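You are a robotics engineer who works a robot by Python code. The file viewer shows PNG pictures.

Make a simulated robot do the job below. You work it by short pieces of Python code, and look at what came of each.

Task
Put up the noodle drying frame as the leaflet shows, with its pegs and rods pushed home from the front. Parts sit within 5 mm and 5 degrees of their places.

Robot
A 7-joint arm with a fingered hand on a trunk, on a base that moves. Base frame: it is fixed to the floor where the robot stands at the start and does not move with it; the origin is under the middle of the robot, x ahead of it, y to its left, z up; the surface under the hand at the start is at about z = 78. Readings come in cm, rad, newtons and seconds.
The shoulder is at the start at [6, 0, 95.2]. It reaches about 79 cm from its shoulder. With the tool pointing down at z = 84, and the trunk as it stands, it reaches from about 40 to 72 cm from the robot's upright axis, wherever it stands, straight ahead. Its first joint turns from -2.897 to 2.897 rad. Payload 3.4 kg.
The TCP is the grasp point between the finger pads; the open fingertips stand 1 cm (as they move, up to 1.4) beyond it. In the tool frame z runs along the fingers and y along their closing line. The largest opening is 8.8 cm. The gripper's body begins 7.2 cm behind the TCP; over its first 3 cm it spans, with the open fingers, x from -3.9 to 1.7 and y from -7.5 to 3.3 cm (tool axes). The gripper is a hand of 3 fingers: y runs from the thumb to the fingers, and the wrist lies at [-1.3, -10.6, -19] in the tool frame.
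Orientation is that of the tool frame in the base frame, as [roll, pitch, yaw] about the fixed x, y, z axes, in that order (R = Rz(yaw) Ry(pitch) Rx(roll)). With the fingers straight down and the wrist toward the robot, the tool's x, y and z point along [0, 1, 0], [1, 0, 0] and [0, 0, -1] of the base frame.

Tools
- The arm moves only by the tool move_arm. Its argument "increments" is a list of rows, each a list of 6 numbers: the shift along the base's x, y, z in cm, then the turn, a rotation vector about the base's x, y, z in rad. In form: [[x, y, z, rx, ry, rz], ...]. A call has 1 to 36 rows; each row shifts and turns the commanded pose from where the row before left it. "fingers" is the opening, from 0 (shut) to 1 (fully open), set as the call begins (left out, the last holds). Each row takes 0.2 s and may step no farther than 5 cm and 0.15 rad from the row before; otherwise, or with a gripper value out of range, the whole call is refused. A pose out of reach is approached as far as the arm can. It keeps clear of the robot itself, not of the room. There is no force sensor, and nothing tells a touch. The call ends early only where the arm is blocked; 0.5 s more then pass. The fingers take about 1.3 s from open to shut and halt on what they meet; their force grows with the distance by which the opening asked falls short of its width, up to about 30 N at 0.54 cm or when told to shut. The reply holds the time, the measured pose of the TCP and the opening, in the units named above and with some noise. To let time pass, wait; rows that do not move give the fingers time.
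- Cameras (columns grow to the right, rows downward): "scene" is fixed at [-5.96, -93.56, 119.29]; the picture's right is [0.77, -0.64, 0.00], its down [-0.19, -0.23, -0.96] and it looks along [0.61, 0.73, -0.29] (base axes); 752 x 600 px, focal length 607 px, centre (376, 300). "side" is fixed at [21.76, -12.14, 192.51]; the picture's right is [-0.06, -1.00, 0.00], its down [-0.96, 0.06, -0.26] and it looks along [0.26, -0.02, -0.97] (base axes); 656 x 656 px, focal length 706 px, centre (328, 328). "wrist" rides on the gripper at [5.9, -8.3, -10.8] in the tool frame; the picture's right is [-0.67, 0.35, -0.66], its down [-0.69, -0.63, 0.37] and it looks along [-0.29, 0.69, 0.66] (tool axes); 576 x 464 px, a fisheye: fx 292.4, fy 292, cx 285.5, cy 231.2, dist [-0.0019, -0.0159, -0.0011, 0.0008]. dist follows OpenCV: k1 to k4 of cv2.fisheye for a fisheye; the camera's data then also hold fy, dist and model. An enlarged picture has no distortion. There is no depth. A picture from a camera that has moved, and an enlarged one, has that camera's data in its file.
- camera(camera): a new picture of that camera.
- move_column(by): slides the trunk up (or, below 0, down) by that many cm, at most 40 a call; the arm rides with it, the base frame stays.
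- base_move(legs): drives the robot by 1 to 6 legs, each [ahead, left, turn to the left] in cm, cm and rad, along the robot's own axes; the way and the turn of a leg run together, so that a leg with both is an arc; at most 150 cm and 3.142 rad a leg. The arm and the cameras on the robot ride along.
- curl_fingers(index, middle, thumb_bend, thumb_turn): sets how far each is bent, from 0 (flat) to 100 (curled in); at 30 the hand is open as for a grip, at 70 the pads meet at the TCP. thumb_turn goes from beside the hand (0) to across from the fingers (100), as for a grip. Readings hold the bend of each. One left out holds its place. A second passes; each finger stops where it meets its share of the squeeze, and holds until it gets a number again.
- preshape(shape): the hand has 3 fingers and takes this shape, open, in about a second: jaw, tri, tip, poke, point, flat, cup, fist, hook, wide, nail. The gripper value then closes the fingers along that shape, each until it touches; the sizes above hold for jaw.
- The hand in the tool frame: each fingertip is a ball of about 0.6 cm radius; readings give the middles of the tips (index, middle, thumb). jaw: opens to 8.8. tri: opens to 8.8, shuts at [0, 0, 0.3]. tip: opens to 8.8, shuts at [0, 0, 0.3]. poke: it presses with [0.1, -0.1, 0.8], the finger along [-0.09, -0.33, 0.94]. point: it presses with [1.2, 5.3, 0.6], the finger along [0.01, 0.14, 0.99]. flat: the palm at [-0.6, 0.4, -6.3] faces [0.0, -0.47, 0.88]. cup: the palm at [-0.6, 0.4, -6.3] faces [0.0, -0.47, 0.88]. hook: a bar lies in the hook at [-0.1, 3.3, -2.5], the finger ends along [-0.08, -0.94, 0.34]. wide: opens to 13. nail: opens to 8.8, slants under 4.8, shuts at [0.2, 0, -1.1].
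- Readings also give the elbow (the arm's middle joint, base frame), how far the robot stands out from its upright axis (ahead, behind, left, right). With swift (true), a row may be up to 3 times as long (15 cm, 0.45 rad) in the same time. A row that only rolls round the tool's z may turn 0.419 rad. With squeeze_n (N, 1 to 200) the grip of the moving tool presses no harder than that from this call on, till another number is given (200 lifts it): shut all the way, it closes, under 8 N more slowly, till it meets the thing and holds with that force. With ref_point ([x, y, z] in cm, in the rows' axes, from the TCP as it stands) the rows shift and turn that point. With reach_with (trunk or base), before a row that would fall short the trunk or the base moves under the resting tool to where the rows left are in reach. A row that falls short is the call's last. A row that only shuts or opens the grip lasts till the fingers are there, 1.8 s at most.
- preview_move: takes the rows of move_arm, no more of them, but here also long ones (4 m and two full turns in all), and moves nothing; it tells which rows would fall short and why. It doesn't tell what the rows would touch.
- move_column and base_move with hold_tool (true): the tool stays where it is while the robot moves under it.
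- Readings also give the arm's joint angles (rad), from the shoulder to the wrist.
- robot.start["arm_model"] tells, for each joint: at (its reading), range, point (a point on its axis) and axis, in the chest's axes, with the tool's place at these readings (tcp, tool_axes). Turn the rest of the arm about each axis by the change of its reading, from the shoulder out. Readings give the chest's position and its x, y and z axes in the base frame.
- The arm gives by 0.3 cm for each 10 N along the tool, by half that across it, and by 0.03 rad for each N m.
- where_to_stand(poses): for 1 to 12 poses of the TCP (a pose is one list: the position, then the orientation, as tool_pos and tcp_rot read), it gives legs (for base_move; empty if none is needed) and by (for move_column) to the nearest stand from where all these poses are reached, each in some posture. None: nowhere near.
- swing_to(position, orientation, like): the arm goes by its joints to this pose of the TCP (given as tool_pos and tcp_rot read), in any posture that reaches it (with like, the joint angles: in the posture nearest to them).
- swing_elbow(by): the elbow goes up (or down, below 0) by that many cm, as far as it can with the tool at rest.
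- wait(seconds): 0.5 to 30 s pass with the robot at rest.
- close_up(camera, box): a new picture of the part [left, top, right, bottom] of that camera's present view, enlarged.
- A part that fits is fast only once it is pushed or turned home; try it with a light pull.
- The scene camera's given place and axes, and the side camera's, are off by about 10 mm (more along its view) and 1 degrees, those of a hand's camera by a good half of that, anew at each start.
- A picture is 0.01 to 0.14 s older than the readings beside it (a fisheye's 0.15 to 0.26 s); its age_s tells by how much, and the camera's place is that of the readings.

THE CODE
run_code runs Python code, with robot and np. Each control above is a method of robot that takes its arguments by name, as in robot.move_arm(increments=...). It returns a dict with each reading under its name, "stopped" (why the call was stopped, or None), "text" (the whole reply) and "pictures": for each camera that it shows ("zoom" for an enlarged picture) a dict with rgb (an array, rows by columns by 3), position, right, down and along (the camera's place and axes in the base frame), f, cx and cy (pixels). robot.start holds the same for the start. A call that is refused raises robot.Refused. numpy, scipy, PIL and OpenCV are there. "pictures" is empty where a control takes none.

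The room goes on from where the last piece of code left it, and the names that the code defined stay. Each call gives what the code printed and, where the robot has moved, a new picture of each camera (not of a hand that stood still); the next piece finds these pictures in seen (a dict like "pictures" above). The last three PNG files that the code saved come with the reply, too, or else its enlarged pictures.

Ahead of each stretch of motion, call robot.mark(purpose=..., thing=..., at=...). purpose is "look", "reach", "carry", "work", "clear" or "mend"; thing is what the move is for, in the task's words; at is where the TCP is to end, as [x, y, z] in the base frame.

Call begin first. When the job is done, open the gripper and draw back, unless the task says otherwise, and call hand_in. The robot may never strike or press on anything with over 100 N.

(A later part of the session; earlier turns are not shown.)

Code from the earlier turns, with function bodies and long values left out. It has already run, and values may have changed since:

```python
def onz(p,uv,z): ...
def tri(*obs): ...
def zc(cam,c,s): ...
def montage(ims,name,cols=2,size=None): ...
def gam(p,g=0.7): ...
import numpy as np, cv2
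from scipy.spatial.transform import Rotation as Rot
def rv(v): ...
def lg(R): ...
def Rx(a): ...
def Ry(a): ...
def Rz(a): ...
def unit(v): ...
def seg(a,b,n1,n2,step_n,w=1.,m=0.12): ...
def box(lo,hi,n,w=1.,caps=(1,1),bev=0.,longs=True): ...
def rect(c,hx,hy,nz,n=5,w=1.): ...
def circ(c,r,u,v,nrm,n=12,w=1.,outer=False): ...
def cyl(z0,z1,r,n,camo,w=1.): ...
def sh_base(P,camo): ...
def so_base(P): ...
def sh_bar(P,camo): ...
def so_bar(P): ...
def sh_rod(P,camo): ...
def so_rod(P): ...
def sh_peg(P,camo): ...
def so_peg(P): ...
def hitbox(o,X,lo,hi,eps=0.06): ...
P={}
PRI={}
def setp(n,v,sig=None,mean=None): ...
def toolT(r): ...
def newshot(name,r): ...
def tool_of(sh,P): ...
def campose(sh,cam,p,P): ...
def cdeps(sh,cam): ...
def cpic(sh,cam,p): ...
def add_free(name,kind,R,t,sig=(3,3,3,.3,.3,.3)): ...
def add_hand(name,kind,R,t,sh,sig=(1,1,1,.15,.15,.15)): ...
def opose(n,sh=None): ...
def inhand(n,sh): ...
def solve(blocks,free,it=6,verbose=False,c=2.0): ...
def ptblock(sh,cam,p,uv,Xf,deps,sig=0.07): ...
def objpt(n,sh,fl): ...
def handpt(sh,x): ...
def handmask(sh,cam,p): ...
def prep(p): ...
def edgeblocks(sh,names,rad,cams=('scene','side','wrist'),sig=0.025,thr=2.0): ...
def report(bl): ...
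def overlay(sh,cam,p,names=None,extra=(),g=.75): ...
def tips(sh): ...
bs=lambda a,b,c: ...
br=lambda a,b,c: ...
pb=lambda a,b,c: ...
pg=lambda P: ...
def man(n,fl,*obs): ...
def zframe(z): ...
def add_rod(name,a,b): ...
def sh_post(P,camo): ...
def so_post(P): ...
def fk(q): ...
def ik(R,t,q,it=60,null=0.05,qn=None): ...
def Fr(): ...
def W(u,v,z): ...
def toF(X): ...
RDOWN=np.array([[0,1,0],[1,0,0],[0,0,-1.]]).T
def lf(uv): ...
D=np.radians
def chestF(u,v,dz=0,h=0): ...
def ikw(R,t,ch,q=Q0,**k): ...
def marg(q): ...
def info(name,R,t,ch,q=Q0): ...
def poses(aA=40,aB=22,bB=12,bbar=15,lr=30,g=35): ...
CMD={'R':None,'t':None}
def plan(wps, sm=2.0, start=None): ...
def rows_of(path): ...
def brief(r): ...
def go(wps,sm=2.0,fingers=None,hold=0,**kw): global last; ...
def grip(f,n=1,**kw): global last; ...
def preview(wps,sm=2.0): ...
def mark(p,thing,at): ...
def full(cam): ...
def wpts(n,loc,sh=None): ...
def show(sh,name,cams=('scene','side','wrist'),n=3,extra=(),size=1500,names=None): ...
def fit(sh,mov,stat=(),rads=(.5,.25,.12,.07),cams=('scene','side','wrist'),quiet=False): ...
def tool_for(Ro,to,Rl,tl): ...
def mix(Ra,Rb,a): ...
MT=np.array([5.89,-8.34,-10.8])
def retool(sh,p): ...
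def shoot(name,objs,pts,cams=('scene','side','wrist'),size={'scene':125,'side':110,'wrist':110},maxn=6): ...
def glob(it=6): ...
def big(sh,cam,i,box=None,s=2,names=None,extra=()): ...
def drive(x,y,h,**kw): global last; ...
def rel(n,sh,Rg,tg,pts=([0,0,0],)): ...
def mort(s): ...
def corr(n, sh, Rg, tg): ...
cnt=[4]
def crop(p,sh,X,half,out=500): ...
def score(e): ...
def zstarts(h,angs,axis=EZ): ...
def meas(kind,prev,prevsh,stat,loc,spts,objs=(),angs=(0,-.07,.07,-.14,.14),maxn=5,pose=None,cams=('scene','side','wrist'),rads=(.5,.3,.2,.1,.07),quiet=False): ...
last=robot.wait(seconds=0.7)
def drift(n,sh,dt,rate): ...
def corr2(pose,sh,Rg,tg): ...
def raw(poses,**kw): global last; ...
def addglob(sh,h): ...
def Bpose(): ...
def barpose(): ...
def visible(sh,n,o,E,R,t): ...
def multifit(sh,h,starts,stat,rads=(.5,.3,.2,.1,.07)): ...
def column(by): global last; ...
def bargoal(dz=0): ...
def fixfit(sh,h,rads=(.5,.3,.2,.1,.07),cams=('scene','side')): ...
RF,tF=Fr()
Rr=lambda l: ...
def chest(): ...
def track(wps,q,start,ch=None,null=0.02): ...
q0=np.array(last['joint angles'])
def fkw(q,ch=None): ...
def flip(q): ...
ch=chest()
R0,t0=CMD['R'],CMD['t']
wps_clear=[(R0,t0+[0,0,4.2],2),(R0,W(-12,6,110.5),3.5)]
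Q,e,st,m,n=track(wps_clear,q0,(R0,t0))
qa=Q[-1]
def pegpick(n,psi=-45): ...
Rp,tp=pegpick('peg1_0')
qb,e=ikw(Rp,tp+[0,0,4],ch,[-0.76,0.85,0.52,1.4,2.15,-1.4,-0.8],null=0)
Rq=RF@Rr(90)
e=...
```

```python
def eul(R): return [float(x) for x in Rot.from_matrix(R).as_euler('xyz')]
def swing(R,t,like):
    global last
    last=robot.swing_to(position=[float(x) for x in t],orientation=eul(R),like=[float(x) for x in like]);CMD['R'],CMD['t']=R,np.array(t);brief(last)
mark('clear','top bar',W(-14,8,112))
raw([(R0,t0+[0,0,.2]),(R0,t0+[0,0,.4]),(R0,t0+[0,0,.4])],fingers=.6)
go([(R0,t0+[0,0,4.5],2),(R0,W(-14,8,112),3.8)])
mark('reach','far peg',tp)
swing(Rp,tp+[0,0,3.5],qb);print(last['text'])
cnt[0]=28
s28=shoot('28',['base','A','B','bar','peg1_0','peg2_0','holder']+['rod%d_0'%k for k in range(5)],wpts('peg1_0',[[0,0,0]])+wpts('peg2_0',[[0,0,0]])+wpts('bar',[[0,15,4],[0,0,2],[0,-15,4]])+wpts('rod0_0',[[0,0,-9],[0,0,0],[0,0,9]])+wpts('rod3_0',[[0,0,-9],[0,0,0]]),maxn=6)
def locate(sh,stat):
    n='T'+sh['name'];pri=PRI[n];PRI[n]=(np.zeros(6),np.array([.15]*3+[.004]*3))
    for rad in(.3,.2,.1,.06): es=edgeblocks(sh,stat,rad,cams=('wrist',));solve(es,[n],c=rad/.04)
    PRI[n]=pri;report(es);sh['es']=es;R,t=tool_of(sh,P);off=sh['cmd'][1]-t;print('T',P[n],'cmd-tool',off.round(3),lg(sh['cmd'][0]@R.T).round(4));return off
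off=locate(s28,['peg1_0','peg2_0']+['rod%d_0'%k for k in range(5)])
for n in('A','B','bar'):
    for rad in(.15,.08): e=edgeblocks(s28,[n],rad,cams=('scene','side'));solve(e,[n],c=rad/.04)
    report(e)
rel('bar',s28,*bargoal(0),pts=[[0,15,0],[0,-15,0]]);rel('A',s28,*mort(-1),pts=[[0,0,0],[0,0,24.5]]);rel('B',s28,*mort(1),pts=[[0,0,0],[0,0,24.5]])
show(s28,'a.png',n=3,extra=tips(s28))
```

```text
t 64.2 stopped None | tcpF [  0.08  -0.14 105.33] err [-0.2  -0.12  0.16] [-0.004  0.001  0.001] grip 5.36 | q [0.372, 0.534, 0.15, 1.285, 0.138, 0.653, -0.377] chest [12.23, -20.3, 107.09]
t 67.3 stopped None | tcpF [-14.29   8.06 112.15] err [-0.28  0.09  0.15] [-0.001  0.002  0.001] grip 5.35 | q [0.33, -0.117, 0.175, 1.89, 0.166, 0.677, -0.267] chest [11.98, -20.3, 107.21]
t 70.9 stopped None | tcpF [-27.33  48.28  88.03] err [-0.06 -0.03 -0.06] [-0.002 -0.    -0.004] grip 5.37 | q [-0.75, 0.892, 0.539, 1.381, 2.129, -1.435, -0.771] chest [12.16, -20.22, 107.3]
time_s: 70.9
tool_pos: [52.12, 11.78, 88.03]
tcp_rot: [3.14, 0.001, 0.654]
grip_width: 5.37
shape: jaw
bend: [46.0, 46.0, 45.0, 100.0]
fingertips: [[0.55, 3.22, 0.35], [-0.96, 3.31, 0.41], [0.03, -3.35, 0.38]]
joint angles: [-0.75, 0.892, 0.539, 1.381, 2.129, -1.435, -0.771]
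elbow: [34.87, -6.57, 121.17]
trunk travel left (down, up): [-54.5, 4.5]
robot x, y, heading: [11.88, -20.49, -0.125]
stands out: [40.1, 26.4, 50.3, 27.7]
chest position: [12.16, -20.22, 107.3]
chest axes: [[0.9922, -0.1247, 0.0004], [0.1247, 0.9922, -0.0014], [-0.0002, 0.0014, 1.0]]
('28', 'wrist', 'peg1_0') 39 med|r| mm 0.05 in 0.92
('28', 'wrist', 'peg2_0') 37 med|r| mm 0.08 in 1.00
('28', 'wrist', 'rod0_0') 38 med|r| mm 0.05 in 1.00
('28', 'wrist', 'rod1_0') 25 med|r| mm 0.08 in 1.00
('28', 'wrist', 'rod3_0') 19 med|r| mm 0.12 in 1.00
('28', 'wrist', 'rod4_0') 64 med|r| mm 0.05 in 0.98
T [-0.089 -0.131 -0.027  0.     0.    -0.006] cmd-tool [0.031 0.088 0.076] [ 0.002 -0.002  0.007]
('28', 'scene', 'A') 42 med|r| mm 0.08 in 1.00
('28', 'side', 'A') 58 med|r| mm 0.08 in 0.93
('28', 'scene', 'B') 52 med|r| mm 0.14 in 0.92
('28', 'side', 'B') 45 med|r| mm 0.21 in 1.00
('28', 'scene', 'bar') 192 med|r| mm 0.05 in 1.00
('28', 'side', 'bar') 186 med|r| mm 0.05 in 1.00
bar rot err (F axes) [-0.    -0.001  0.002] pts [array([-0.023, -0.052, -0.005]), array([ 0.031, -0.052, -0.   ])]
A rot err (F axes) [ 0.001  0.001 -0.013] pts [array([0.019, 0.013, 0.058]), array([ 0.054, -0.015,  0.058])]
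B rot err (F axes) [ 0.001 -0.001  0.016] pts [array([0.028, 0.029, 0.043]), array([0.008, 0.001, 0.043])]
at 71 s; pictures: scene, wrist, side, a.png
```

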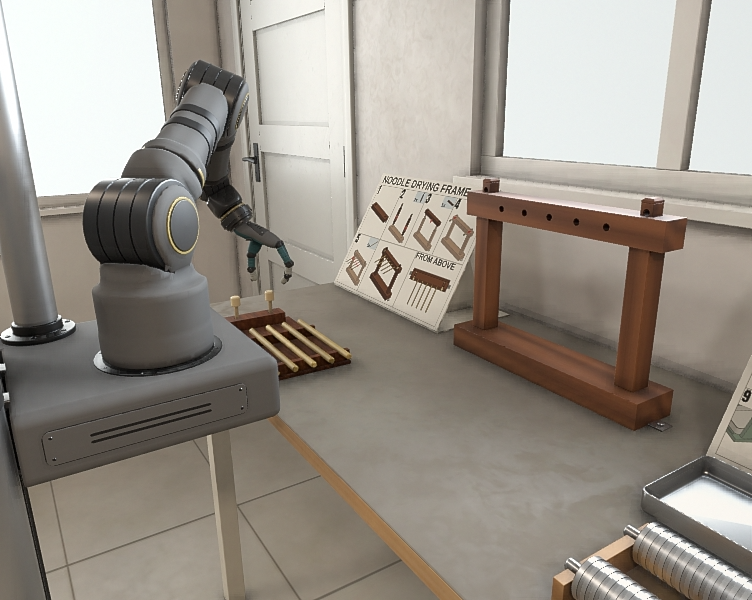

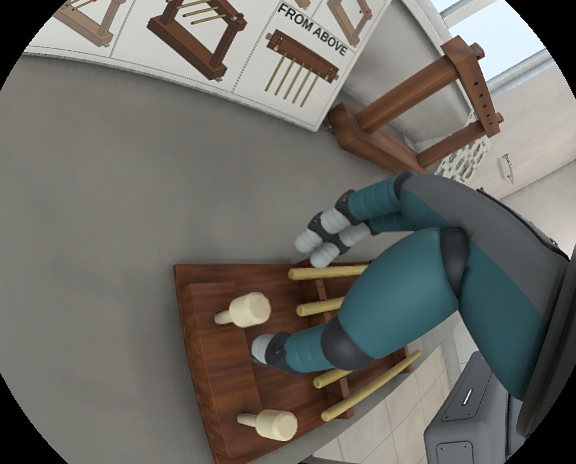

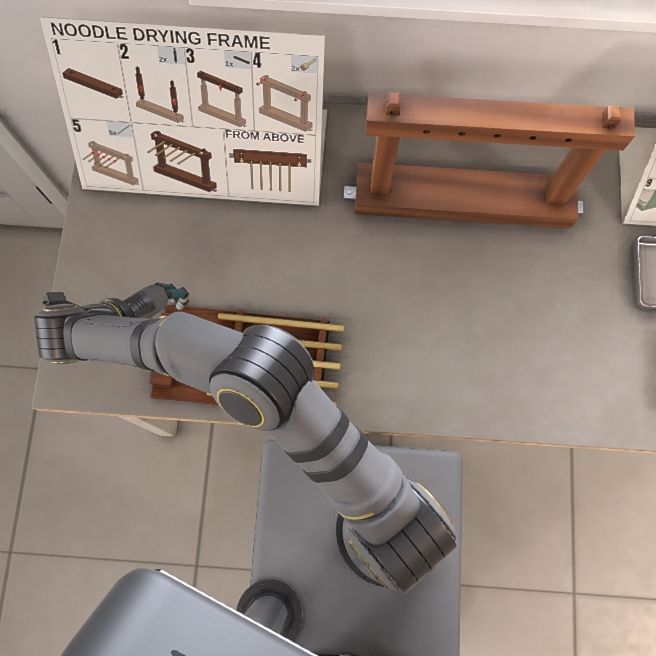

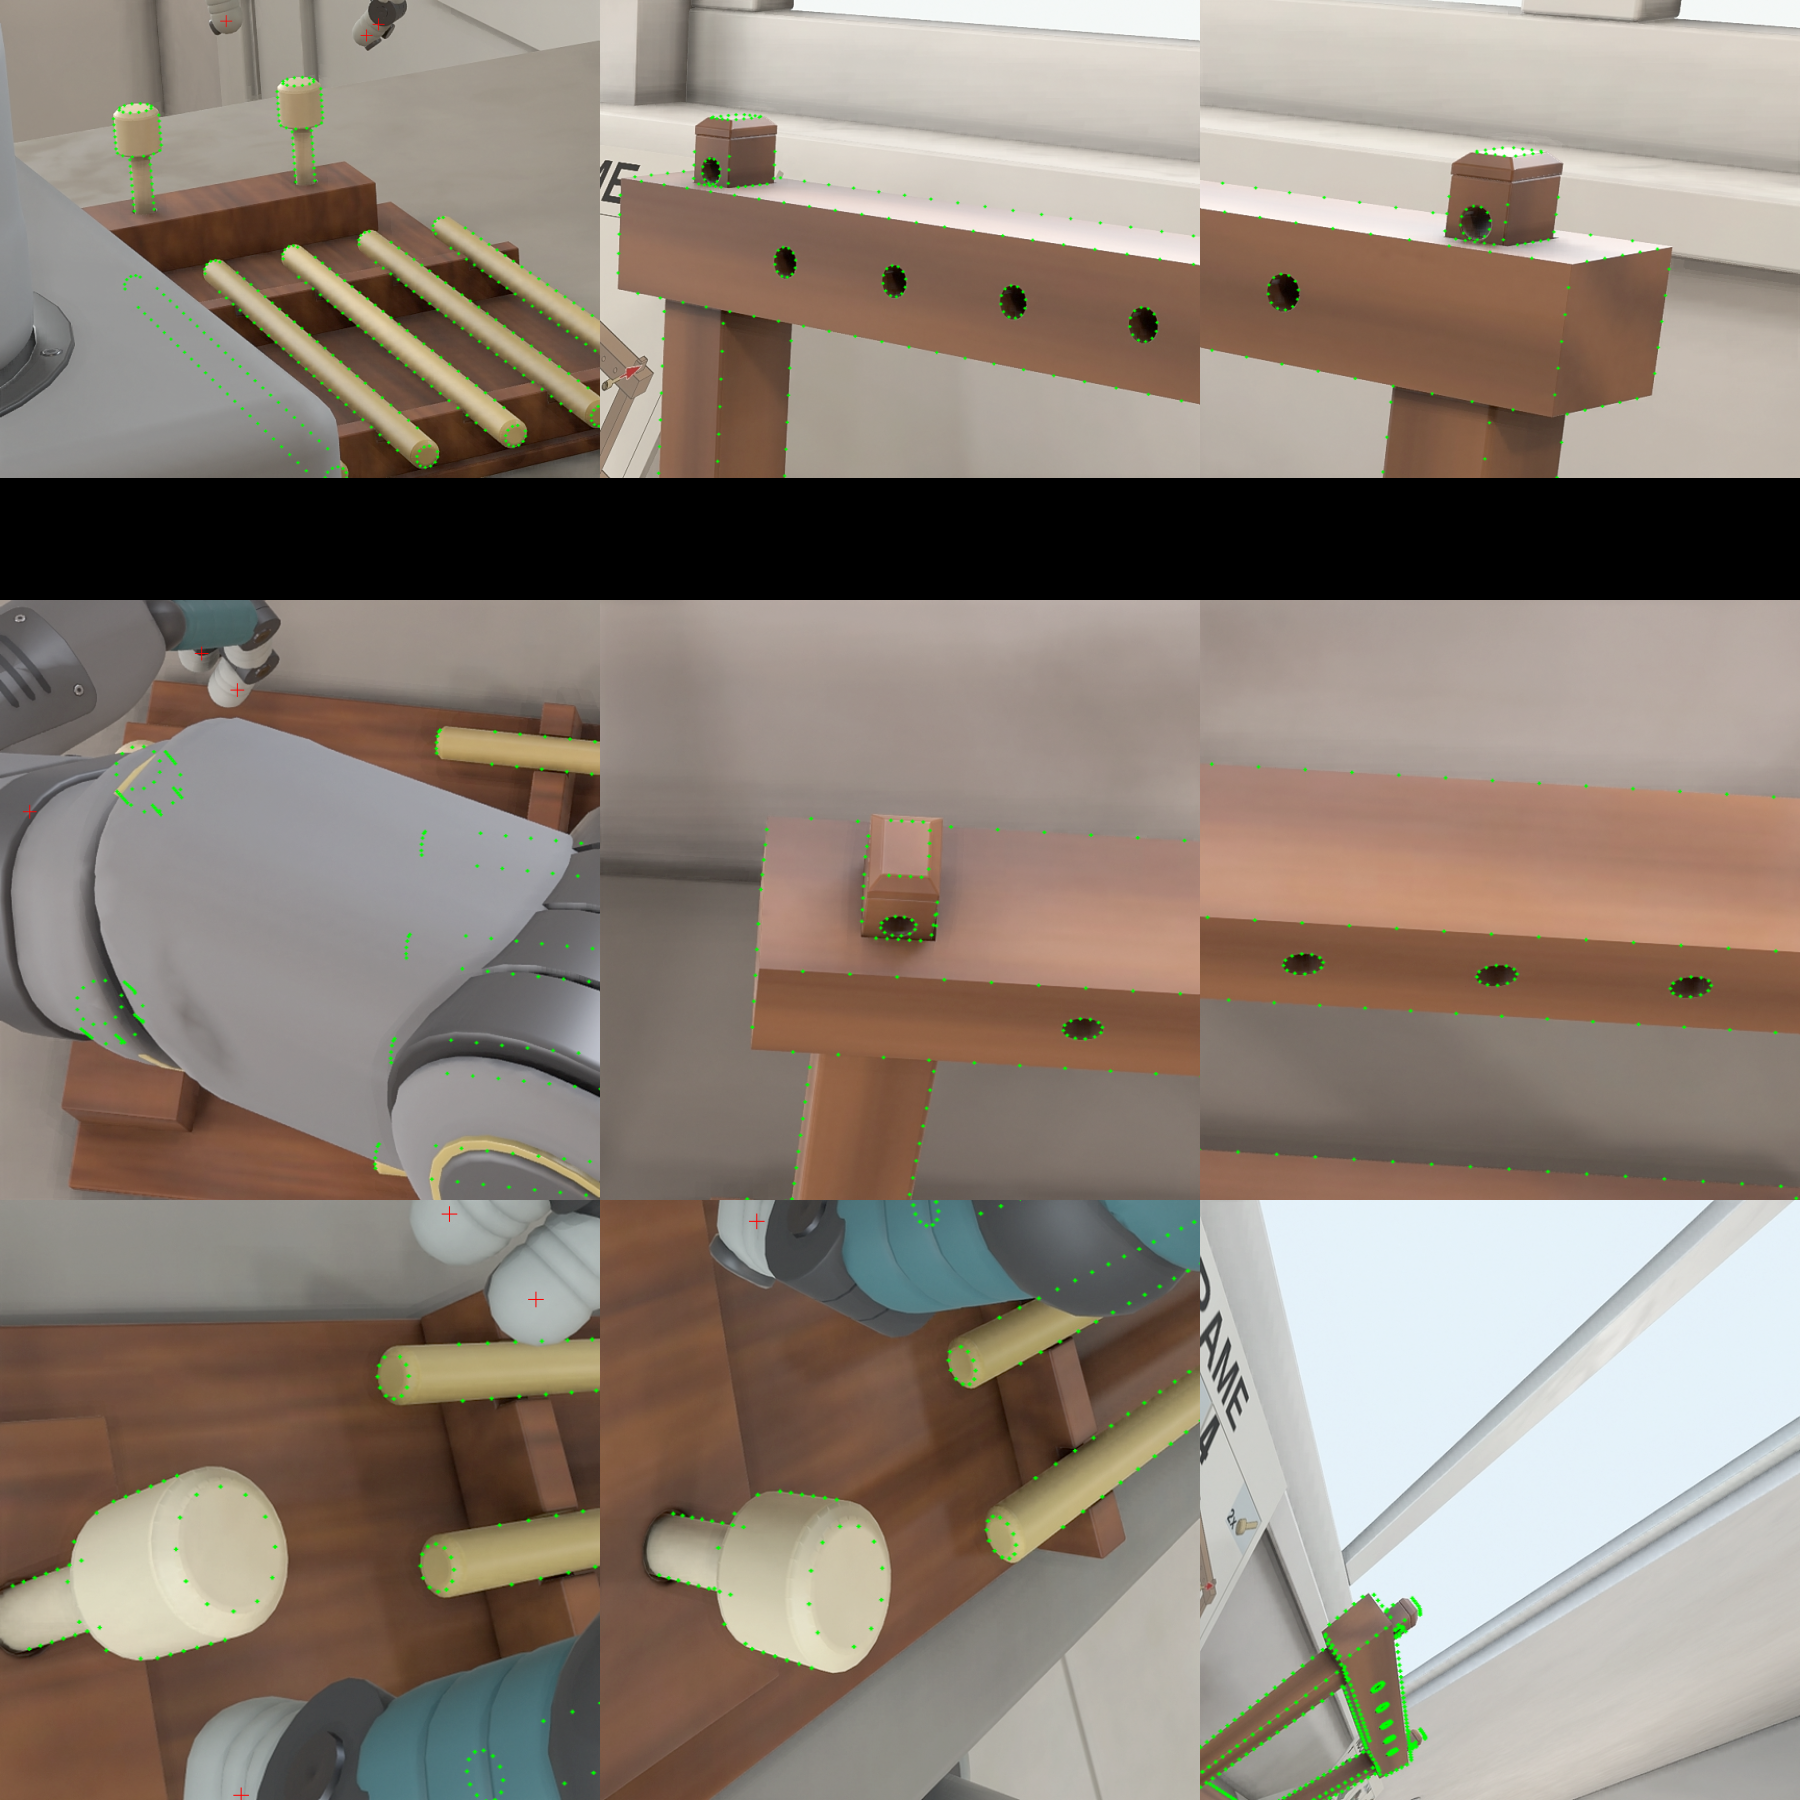

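```python
Rp,tp=pegpick('peg1_0')
go([(Rp,tp+off*[1,1,.5]+[0,0,.05],1.2)],fingers=.4)
grip(0,n=2,squeeze_n=14)
PG=[[0,0,-1],[0,0,3.5]]
RODS=['rod%d_0'%k for k in range(5)]
h29,s29=meas('peg',None,None,['peg2_0']+RODS,PG,wpts('peg2_0',[[0,0,0]])+wpts('rod0_0',[[0,0,-9]])+wpts('rod4_0',[[0,0,-9],[0,0,0]]),objs=['holder'],angs=(0,),pose=opose('peg1_0'),rads=(.25,.15,.1,.06),cams=('scene','wrist'))
Rl,tl=inhand(h29,s29);print(Rl[:,2],tl,opose(h29,s29)[1]-opose('peg1_0')[1])
show(s29,'a.png',n=2,extra=tips(s29))
```

```text
t 72.3 stopped None | tcpF [-27.27  48.46  84.64] err [-0.01  0.05 -0.04] [-0.002  0.002 -0.004] grip 3.42 | q [-0.766, 0.969, 0.518, 1.367, 2.096, -1.389, -0.731] chest [12.17, -20.22, 107.3]
t 74.2 stopped None | tcpF [-27.18  48.29  84.56] err [ 0.06 -0.13 -0.12] [-0.001  0.    -0.004] grip 1.23 | q [-0.764, 0.969, 0.518, 1.368, 2.096, -1.386, -0.73] chest [12.17, -20.21, 107.3]
tips [[0.59, 0.77, 0.23], [-0.93, 1.3, 0.3], [0.14, -1.08, 0.18]] bend [70.0, 64.0, 64.0, 100.0]
('29', 'scene', 'pegh29') 46 med|r| mm 0.13 in 0.98
('29', 'wrist', 'pegh29') 25 med|r| mm 0.03 in 0.92
('29', 'wrist', 'peg2_0') 43 med|r| mm 0.10 in 0.79
('29', 'wrist', 'rod0_0') 14 med|r| mm 0.07 in 0.79
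('29', 'wrist', 'rod1_0') 4 med|r| mm 0.83 in 0.25
('29', 'wrist', 'rod3_0') 64 med|r| mm 0.05 in 0.94
('29', 'wrist', 'rod4_0') 66 med|r| mm 0.05 in 0.95
score 65 T [-0.053  0.116  0.003  0.005  0.001 -0.001]
[ 0.045 -0.036  0.998] [-0.515  0.05   1.226] [-0.036 -0.291  0.043]
at 74 s; pictures: scene, wrist, side, a.png
```

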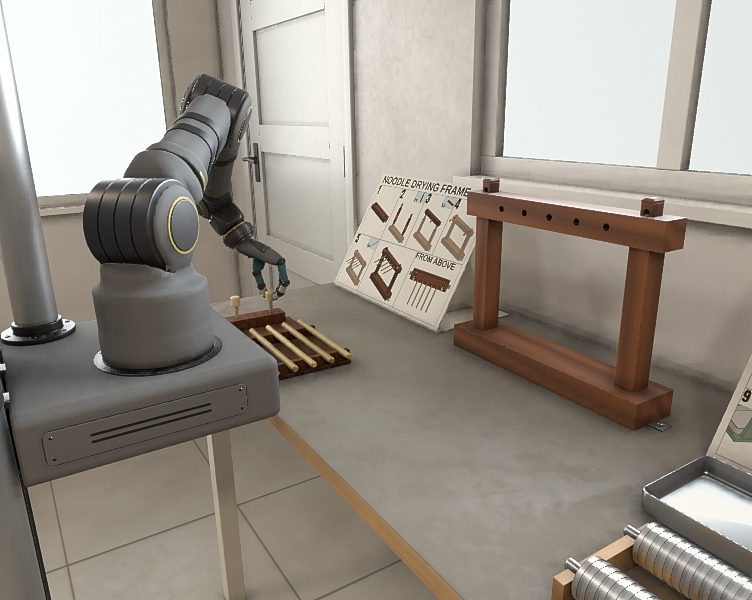

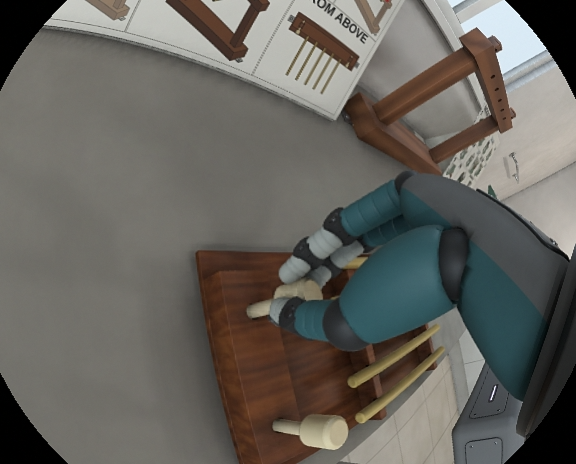

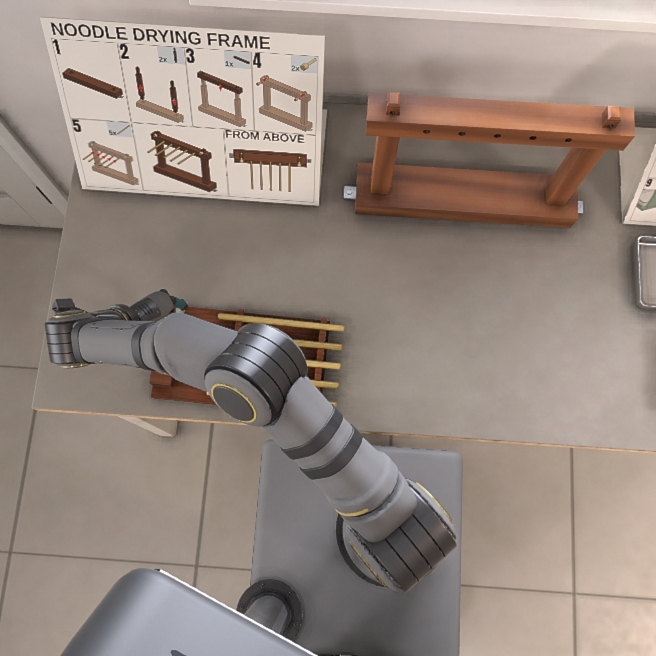

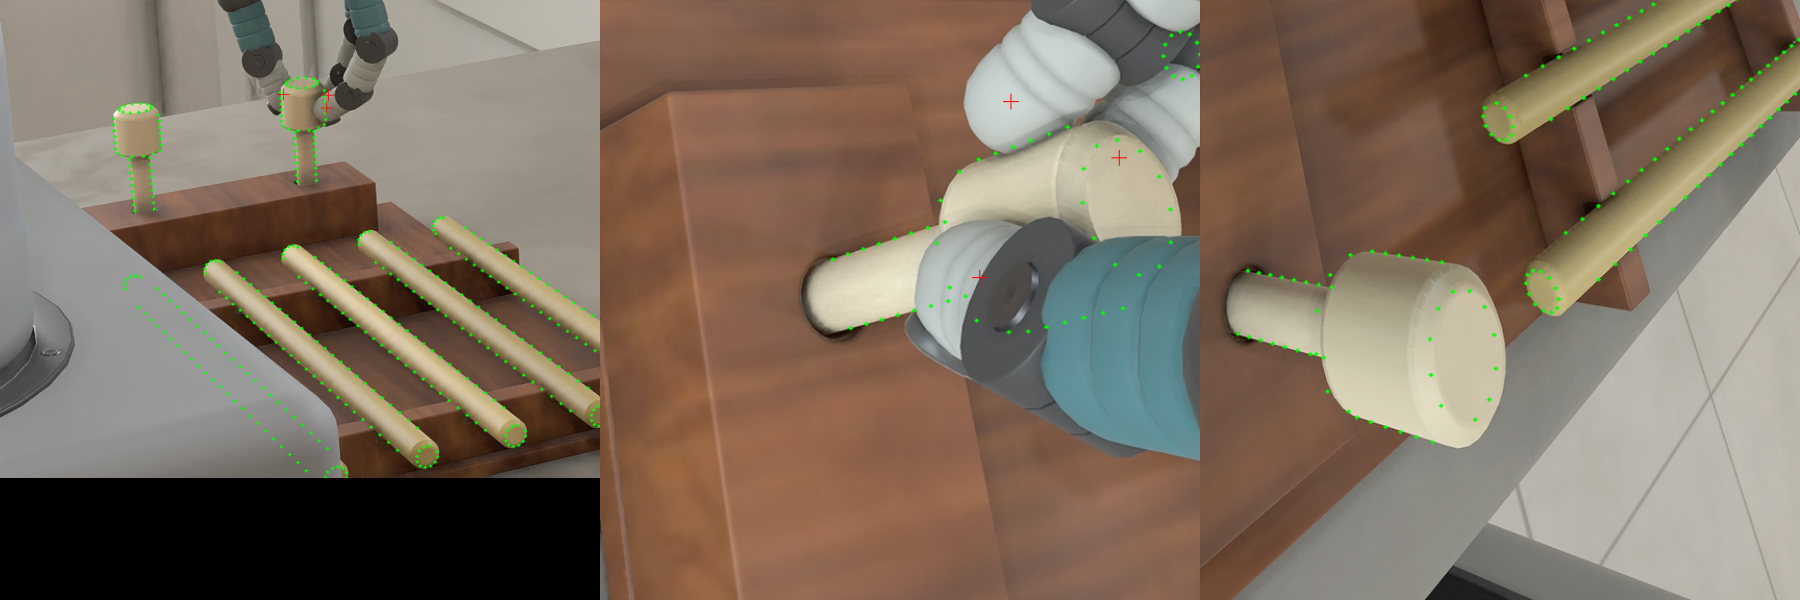

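```python
mark('mend','far peg',CMD['t'])
R0,t0=CMD['R'],CMD['t']
raw([(R0,t0),(R0,t0),(R0,t0+R0@[-.15,0,0]),(R0,t0+R0@[-.3,0,0]),(R0,t0+R0@[-.3,0,0])],fingers=.3)
print(last['fingertips'])
h30,s30=meas('peg',h29,s29,['peg2_0']+RODS,PG,wpts('peg2_0',[[0,0,0]])+wpts('rod0_0',[[0,0,-9]])+wpts('rod4_0',[[0,0,-9],[0,0,0]]),objs=['holder'],angs=(0,),pose=opose('peg1_0'),rads=(.3,.15,.1,.06),cams=('scene','wrist'))
Rl,tl=inhand(h30,s30);print(Rl[:,2],tl,tl-Rl[:,2]*.9,opose(h30,s30)[1]-opose('peg1_0')[1])
show(s30,'a.png',n=1,extra=tips(s30))
```

```text
t 76.2 stopped None | tcpF [-27.38  48.1   84.73] err [ 0.08 -0.11  0.05] [-0.    -0.    -0.004] grip 2.63 | q [-0.763, 0.958, 0.52, 1.388, 2.098, -1.382, -0.721] chest [12.16, -20.22, 107.3]
[[0.47, 1.89, 0.3], [-0.91, 1.92, 0.27], [0.04, -1.87, 0.23]]
('30', 'scene', 'pegh30') 46 med|r| mm 0.08 in 0.98
('30', 'wrist', 'pegh30') 35 med|r| mm 0.02 in 1.00
('30', 'wrist', 'peg2_0') 38 med|r| mm 0.06 in 0.92
('30', 'wrist', 'rod0_0') 21 med|r| mm 0.10 in 0.71
('30', 'wrist', 'rod1_0') 13 med|r| mm 0.17 in 1.00
('30', 'wrist', 'rod3_0') 65 med|r| mm 0.06 in 0.95
('30', 'wrist', 'rod4_0') 65 med|r| mm 0.04 in 0.95
score 75 T [ 0.013  0.2    0.036  0.004 -0.    -0.001]
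in-hand change [0.206 0.073 0.071] [ 0.016  0.008 -0.033]
[ 0.052 -0.053  0.997] [-0.309  0.123  1.297] [-0.356  0.17   0.4  ] [ 0.01  -0.3    0.036]
at 76 s; pictures: scene, wrist, side, a.png
```

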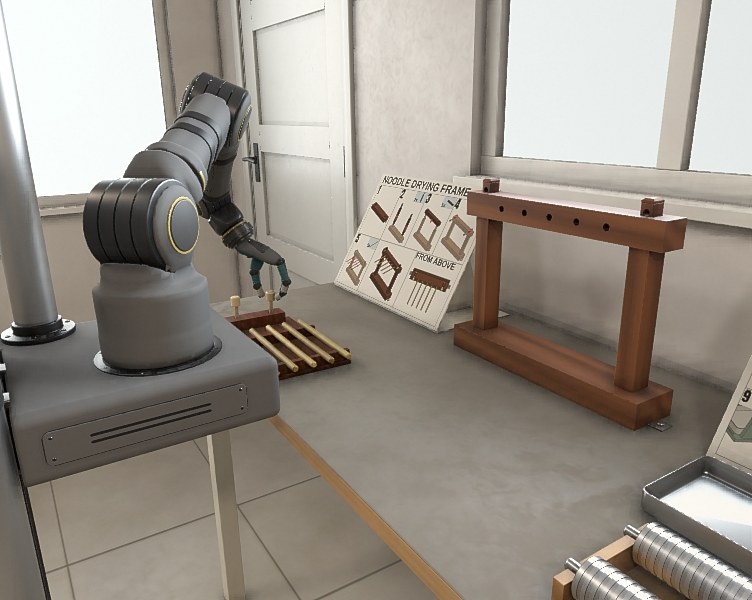

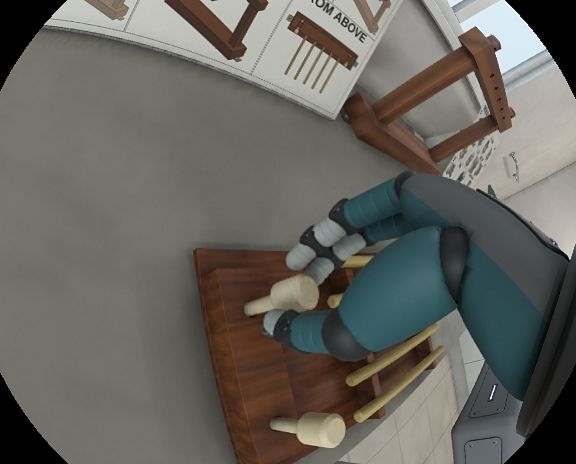

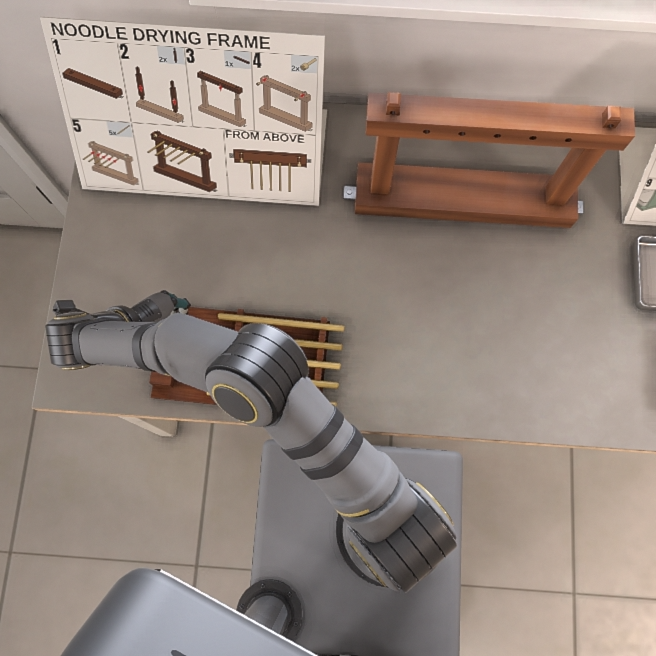

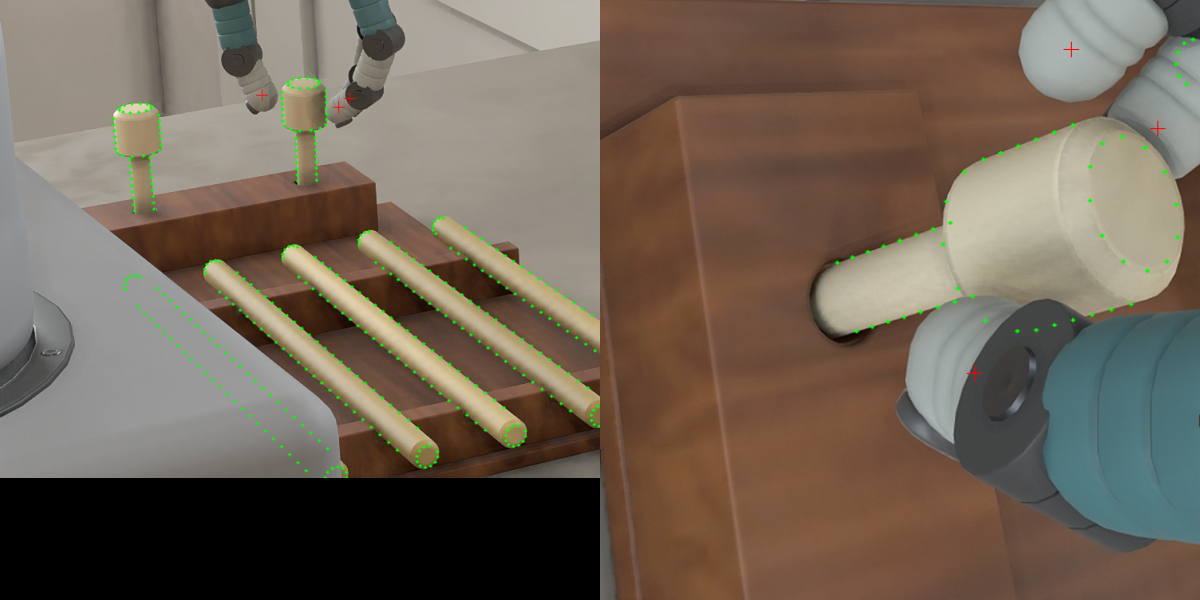

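```python
R0,t0=CMD['R'],CMD['t']
raw([(R0,t0+R0@[-.33,.08,.05])])
grip(0,n=2,squeeze_n=14)
SPG=wpts('peg2_0',[[0,0,0]])+wpts('rod0_0',[[0,0,-9]])+wpts('rod4_0',[[0,0,-9],[0,0,0]])
h31,s31=meas('peg',h30,s30,['peg2_0']+RODS,PG,SPG,objs=['holder'],angs=(0,),pose=opose(h30,s30),rads=(.3,.15,.1,.06),cams=('scene','wrist'))
Rl,tl=inhand(h31,s31);print(Rl[:,2],tl,tl-Rl[:,2]*.9,opose(h31,s31)[1]-opose('peg1_0')[1])
show(s31,'a.png',n=1,extra=tips(s31))
```

```text
t 76.7 stopped None | tcpF [-27.61  47.85  84.66] err [ 0.03 -0.06  0.03] [-0.001  0.    -0.004] grip 2.63 | q [-0.757, 0.949, 0.522, 1.408, 2.098, -1.375, -0.712] chest [12.16, -20.23, 107.3]
t 78.1 stopped None | tcpF [-27.61  47.85  84.67] err [ 0.03 -0.06  0.04] [-0.001  0.    -0.004] grip 1.21 | q [-0.757, 0.949, 0.522, 1.408, 2.098, -1.377, -0.714] chest [12.16, -20.22, 107.3]
tips [[0.5, 1.13, 0.37], [-0.91, 0.67, 0.32], [0.01, -1.39, 0.24]] bend [65.0, 69.0, 62.0, 100.0]
('31', 'scene', 'pegh31') 44 med|r| mm 0.07 in 0.95
('31', 'wrist', 'pegh31') 32 med|r| mm 0.02 in 1.00
('31', 'wrist', 'peg2_0') 42 med|r| mm 0.07 in 0.88
('31', 'wrist', 'rod0_0') 15 med|r| mm 0.43 in 0.67
('31', 'wrist', 'rod1_0') 13 med|r| mm 0.19 in 1.00
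('31', 'wrist', 'rod3_0') 64 med|r| mm 0.07 in 0.97
('31', 'wrist', 'rod4_0') 65 med|r| mm 0.03 in 0.95
score 69 T [ 0.035 -0.076  0.04   0.004  0.001 -0.001]
in-hand change [ 0.412 -0.186 -0.055] [-0.014 -0.013  0.014]
[ 0.04  -0.038  0.998] [ 0.103 -0.064  1.242] [ 0.068 -0.029  0.343] [-0.067 -0.223  0.072]
at 78 s; pictures: scene, wrist, side, a.png
```

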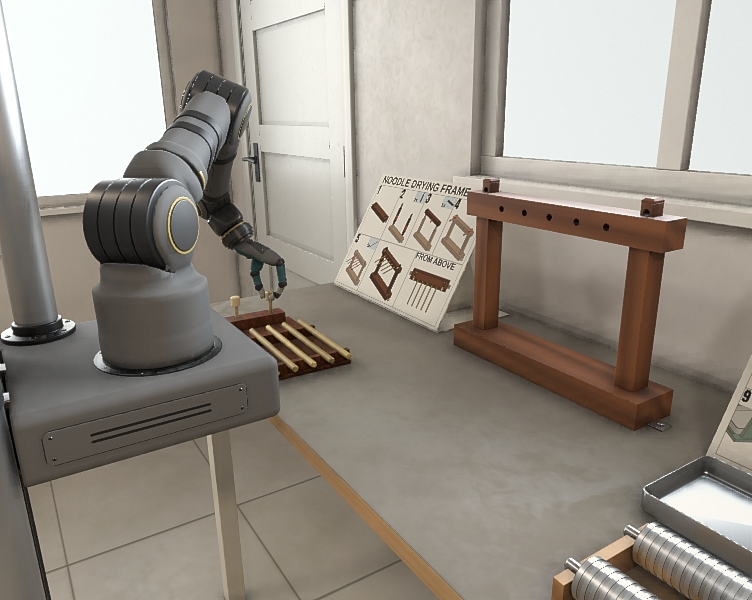

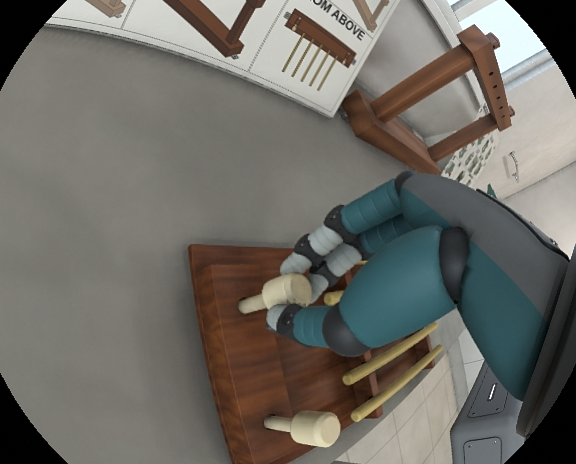

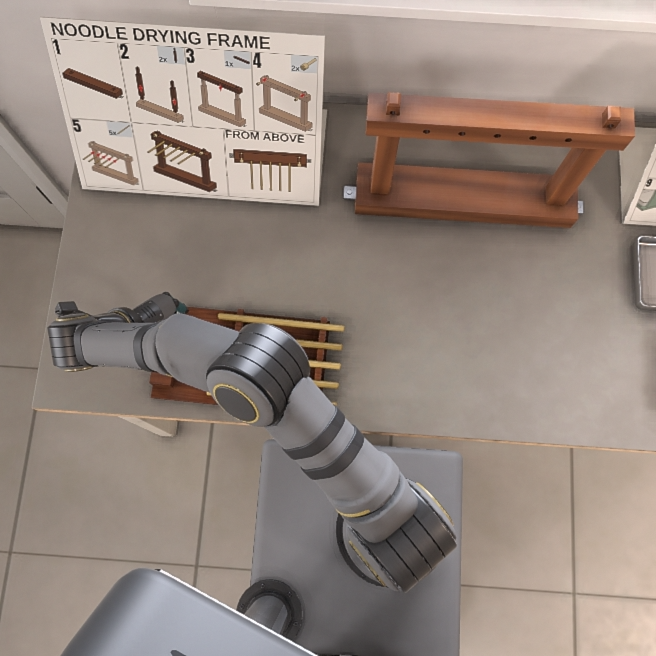

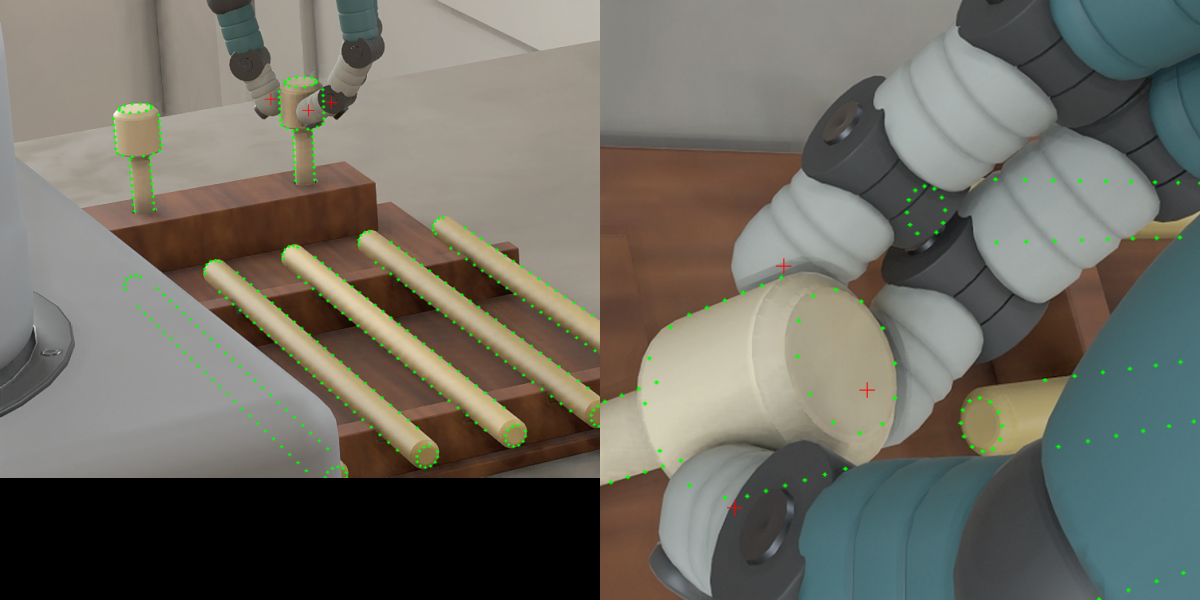

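```python
def align(a,b):
    a=unit(a);b=unit(b);c=np.cross(a,b);s=np.linalg.norm(c);return rv(c/s*np.arctan2(s,a@b)) if s>1e-9 else np.eye(3)
def pegline(post):
    R,t=opose(post);Rb,tb=opose('bar');return t+R@[0,0,P['dpost'][1]+P['dpost'][8]],Rb[:,0]
def ax_goal(h,sh,Rnom,axis,loc,pt):
    Rl,tl=inhand(h,sh);R=align(Rnom@Rl[:,2],axis)@Rnom;return R,pt-R@(tl+Rl@np.array(loc,float))
def ax_corr(h,sh,axis,loc,pt,k=1.):
    R,t=opose(h,sh);Dm=rv(k*lg(align(R[:,2],axis)));Rt,tt=tool_of(sh,P);Rc,tc=sh['cmd'];p=t+R@np.array(loc,float)
    return Dm@Rc,tc+(pt+Dm@(tt-p)-tt)
def ax_rel(h,sh,c,axis,loc):
    R,t=opose(h,sh);RF=Fr()[0];d=RF.T@(t+R@np.array(loc,float)-c);a=RF.T@(R[:,2]-axis);print(h,'tip rel (u,v,z)',d.round(3),'axis err (v,z)',a[1:].round(3));return d,a
RF,tF=Fr();c,ax=pegline('A');TIP=[0,0,4.4]
Rq,tq=ax_goal(h31,s31,RF@Rr(90),ax,TIP,c-ax*3.2+[0,0,.1]);R0,t0=CMD['R'],CMD['t']
wps=[(R0,t0+[0,0,3.2],.9),(mix(R0,Rq,.08),t0+[1,-2,7],2.5,.12),(mix(R0,Rq,.65),W(-11,15,105),4,.125),(Rq,tq-ax*2.5+RF@[0,2,0],4,.125),(Rq,tq,1.2)]
Q2,e,st,m,n=track(wps,last['joint angles'],(R0,t0));print(e,st,m,n,Q2[-1].round(2),Q2[:,3].max())
preview(wps)
```

```text
5.60757945053803e-14 0.17515570760806776 0.584727380644336 28 [ 0.31  0.4  -0.18  2.16  0.25 -0.96  1.48] 2.445153071679363
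27 rows
every row is in reach
fingertips at the last pose, as now bent (base frame): [[62.5, -54.6, 107.1], [62.5, -54.1, 105.6], [62.8, -52.1, 106.5]]
at 78 s; pictures: scene, wrist, side
```

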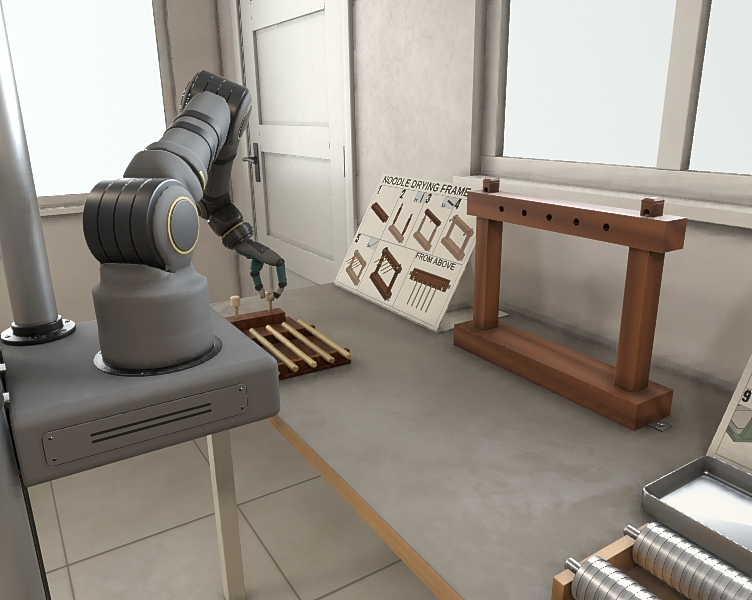

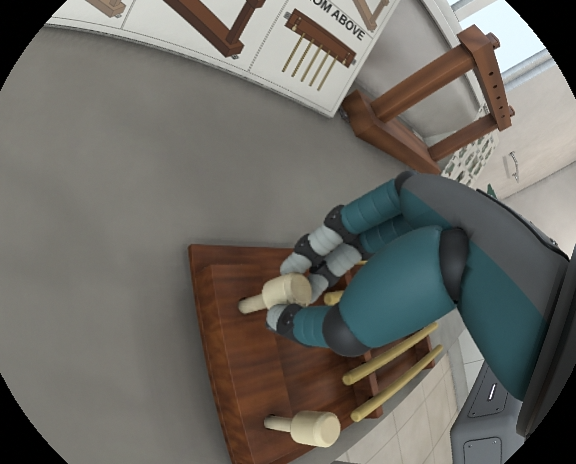

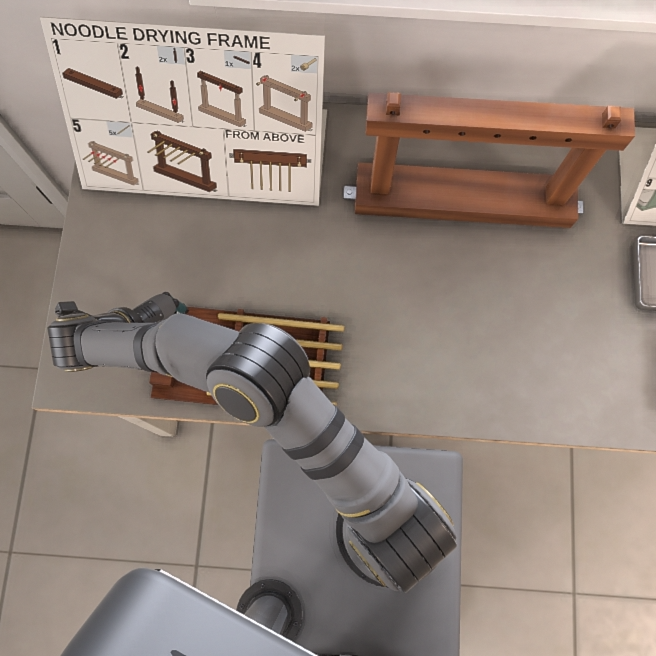

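```python
mark('carry','far peg',tq+ax*5.4)
go([(R0,t0+[0,0,3.4],.9)],sm=1.5,hold=1);print(last['fingertips'],last['bend'])
h32,s32=meas('peg',h31,s31,['peg2_0']+RODS,PG,SPG,objs=['holder'],angs=(0,),rads=(.4,.25,.15,.1,.06),cams=('scene','wrist'))
Rl,tl=inhand(h32,s32);print(Rl[:,2],tl,tl-Rl[:,2]*.9)
for rad in(.3,.15,.08): e=edgeblocks(s32,[h32],rad);solve(e,[h32,'dpeg'],c=rad/.04)
print(P['dpeg'])
show(s32,'a.png',n=1,extra=tips(s32))
```

```text
t 79.8 stopped None | tcpF [-27.62  47.95  88.01] err [ 0.03  0.04 -0.02] [-0.001  0.    -0.004] grip 1.08 | q [-0.74, 0.876, 0.55, 1.417, 2.126, -1.426, -0.754] chest [12.16, -20.23, 107.3]
[[0.49, 1.12, 0.33], [-0.87, 0.58, 0.32], [0.01, -1.39, 0.24]] [66.0, 70.0, 63.0, 100.0]
('32', 'scene', 'pegh32') 58 med|r| mm 0.09 in 0.98
('32', 'wrist', 'pegh32') 51 med|r| mm 0.05 in 0.94
('32', 'wrist', 'peg2_0') 39 med|r| mm 0.07 in 0.95
('32', 'wrist', 'rod0_0') 8 med|r| mm 0.30 in 0.88
('32', 'wrist', 'rod1_0') 5 med|r| mm 0.30 in 0.80
('32', 'wrist', 'rod2_0') 8 med|r| mm 0.10 in 0.88
('32', 'wrist', 'rod3_0') 51 med|r| mm 0.07 in 0.96
('32', 'wrist', 'rod4_0') 65 med|r| mm 0.05 in 0.97
score 98 T [ 0.051  0.033 -0.2    0.005 -0.    -0.001]
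in-hand change [ 0.109 -0.076 -0.169] [ 0.    -0.02   0.059]
[ 0.022 -0.037  0.999] [ 0.213 -0.14   1.073] [ 0.192 -0.107  0.174]
[0.912 1.832 0.4   4.578]
at 80 s; pictures: scene, wrist, side, a.png
```

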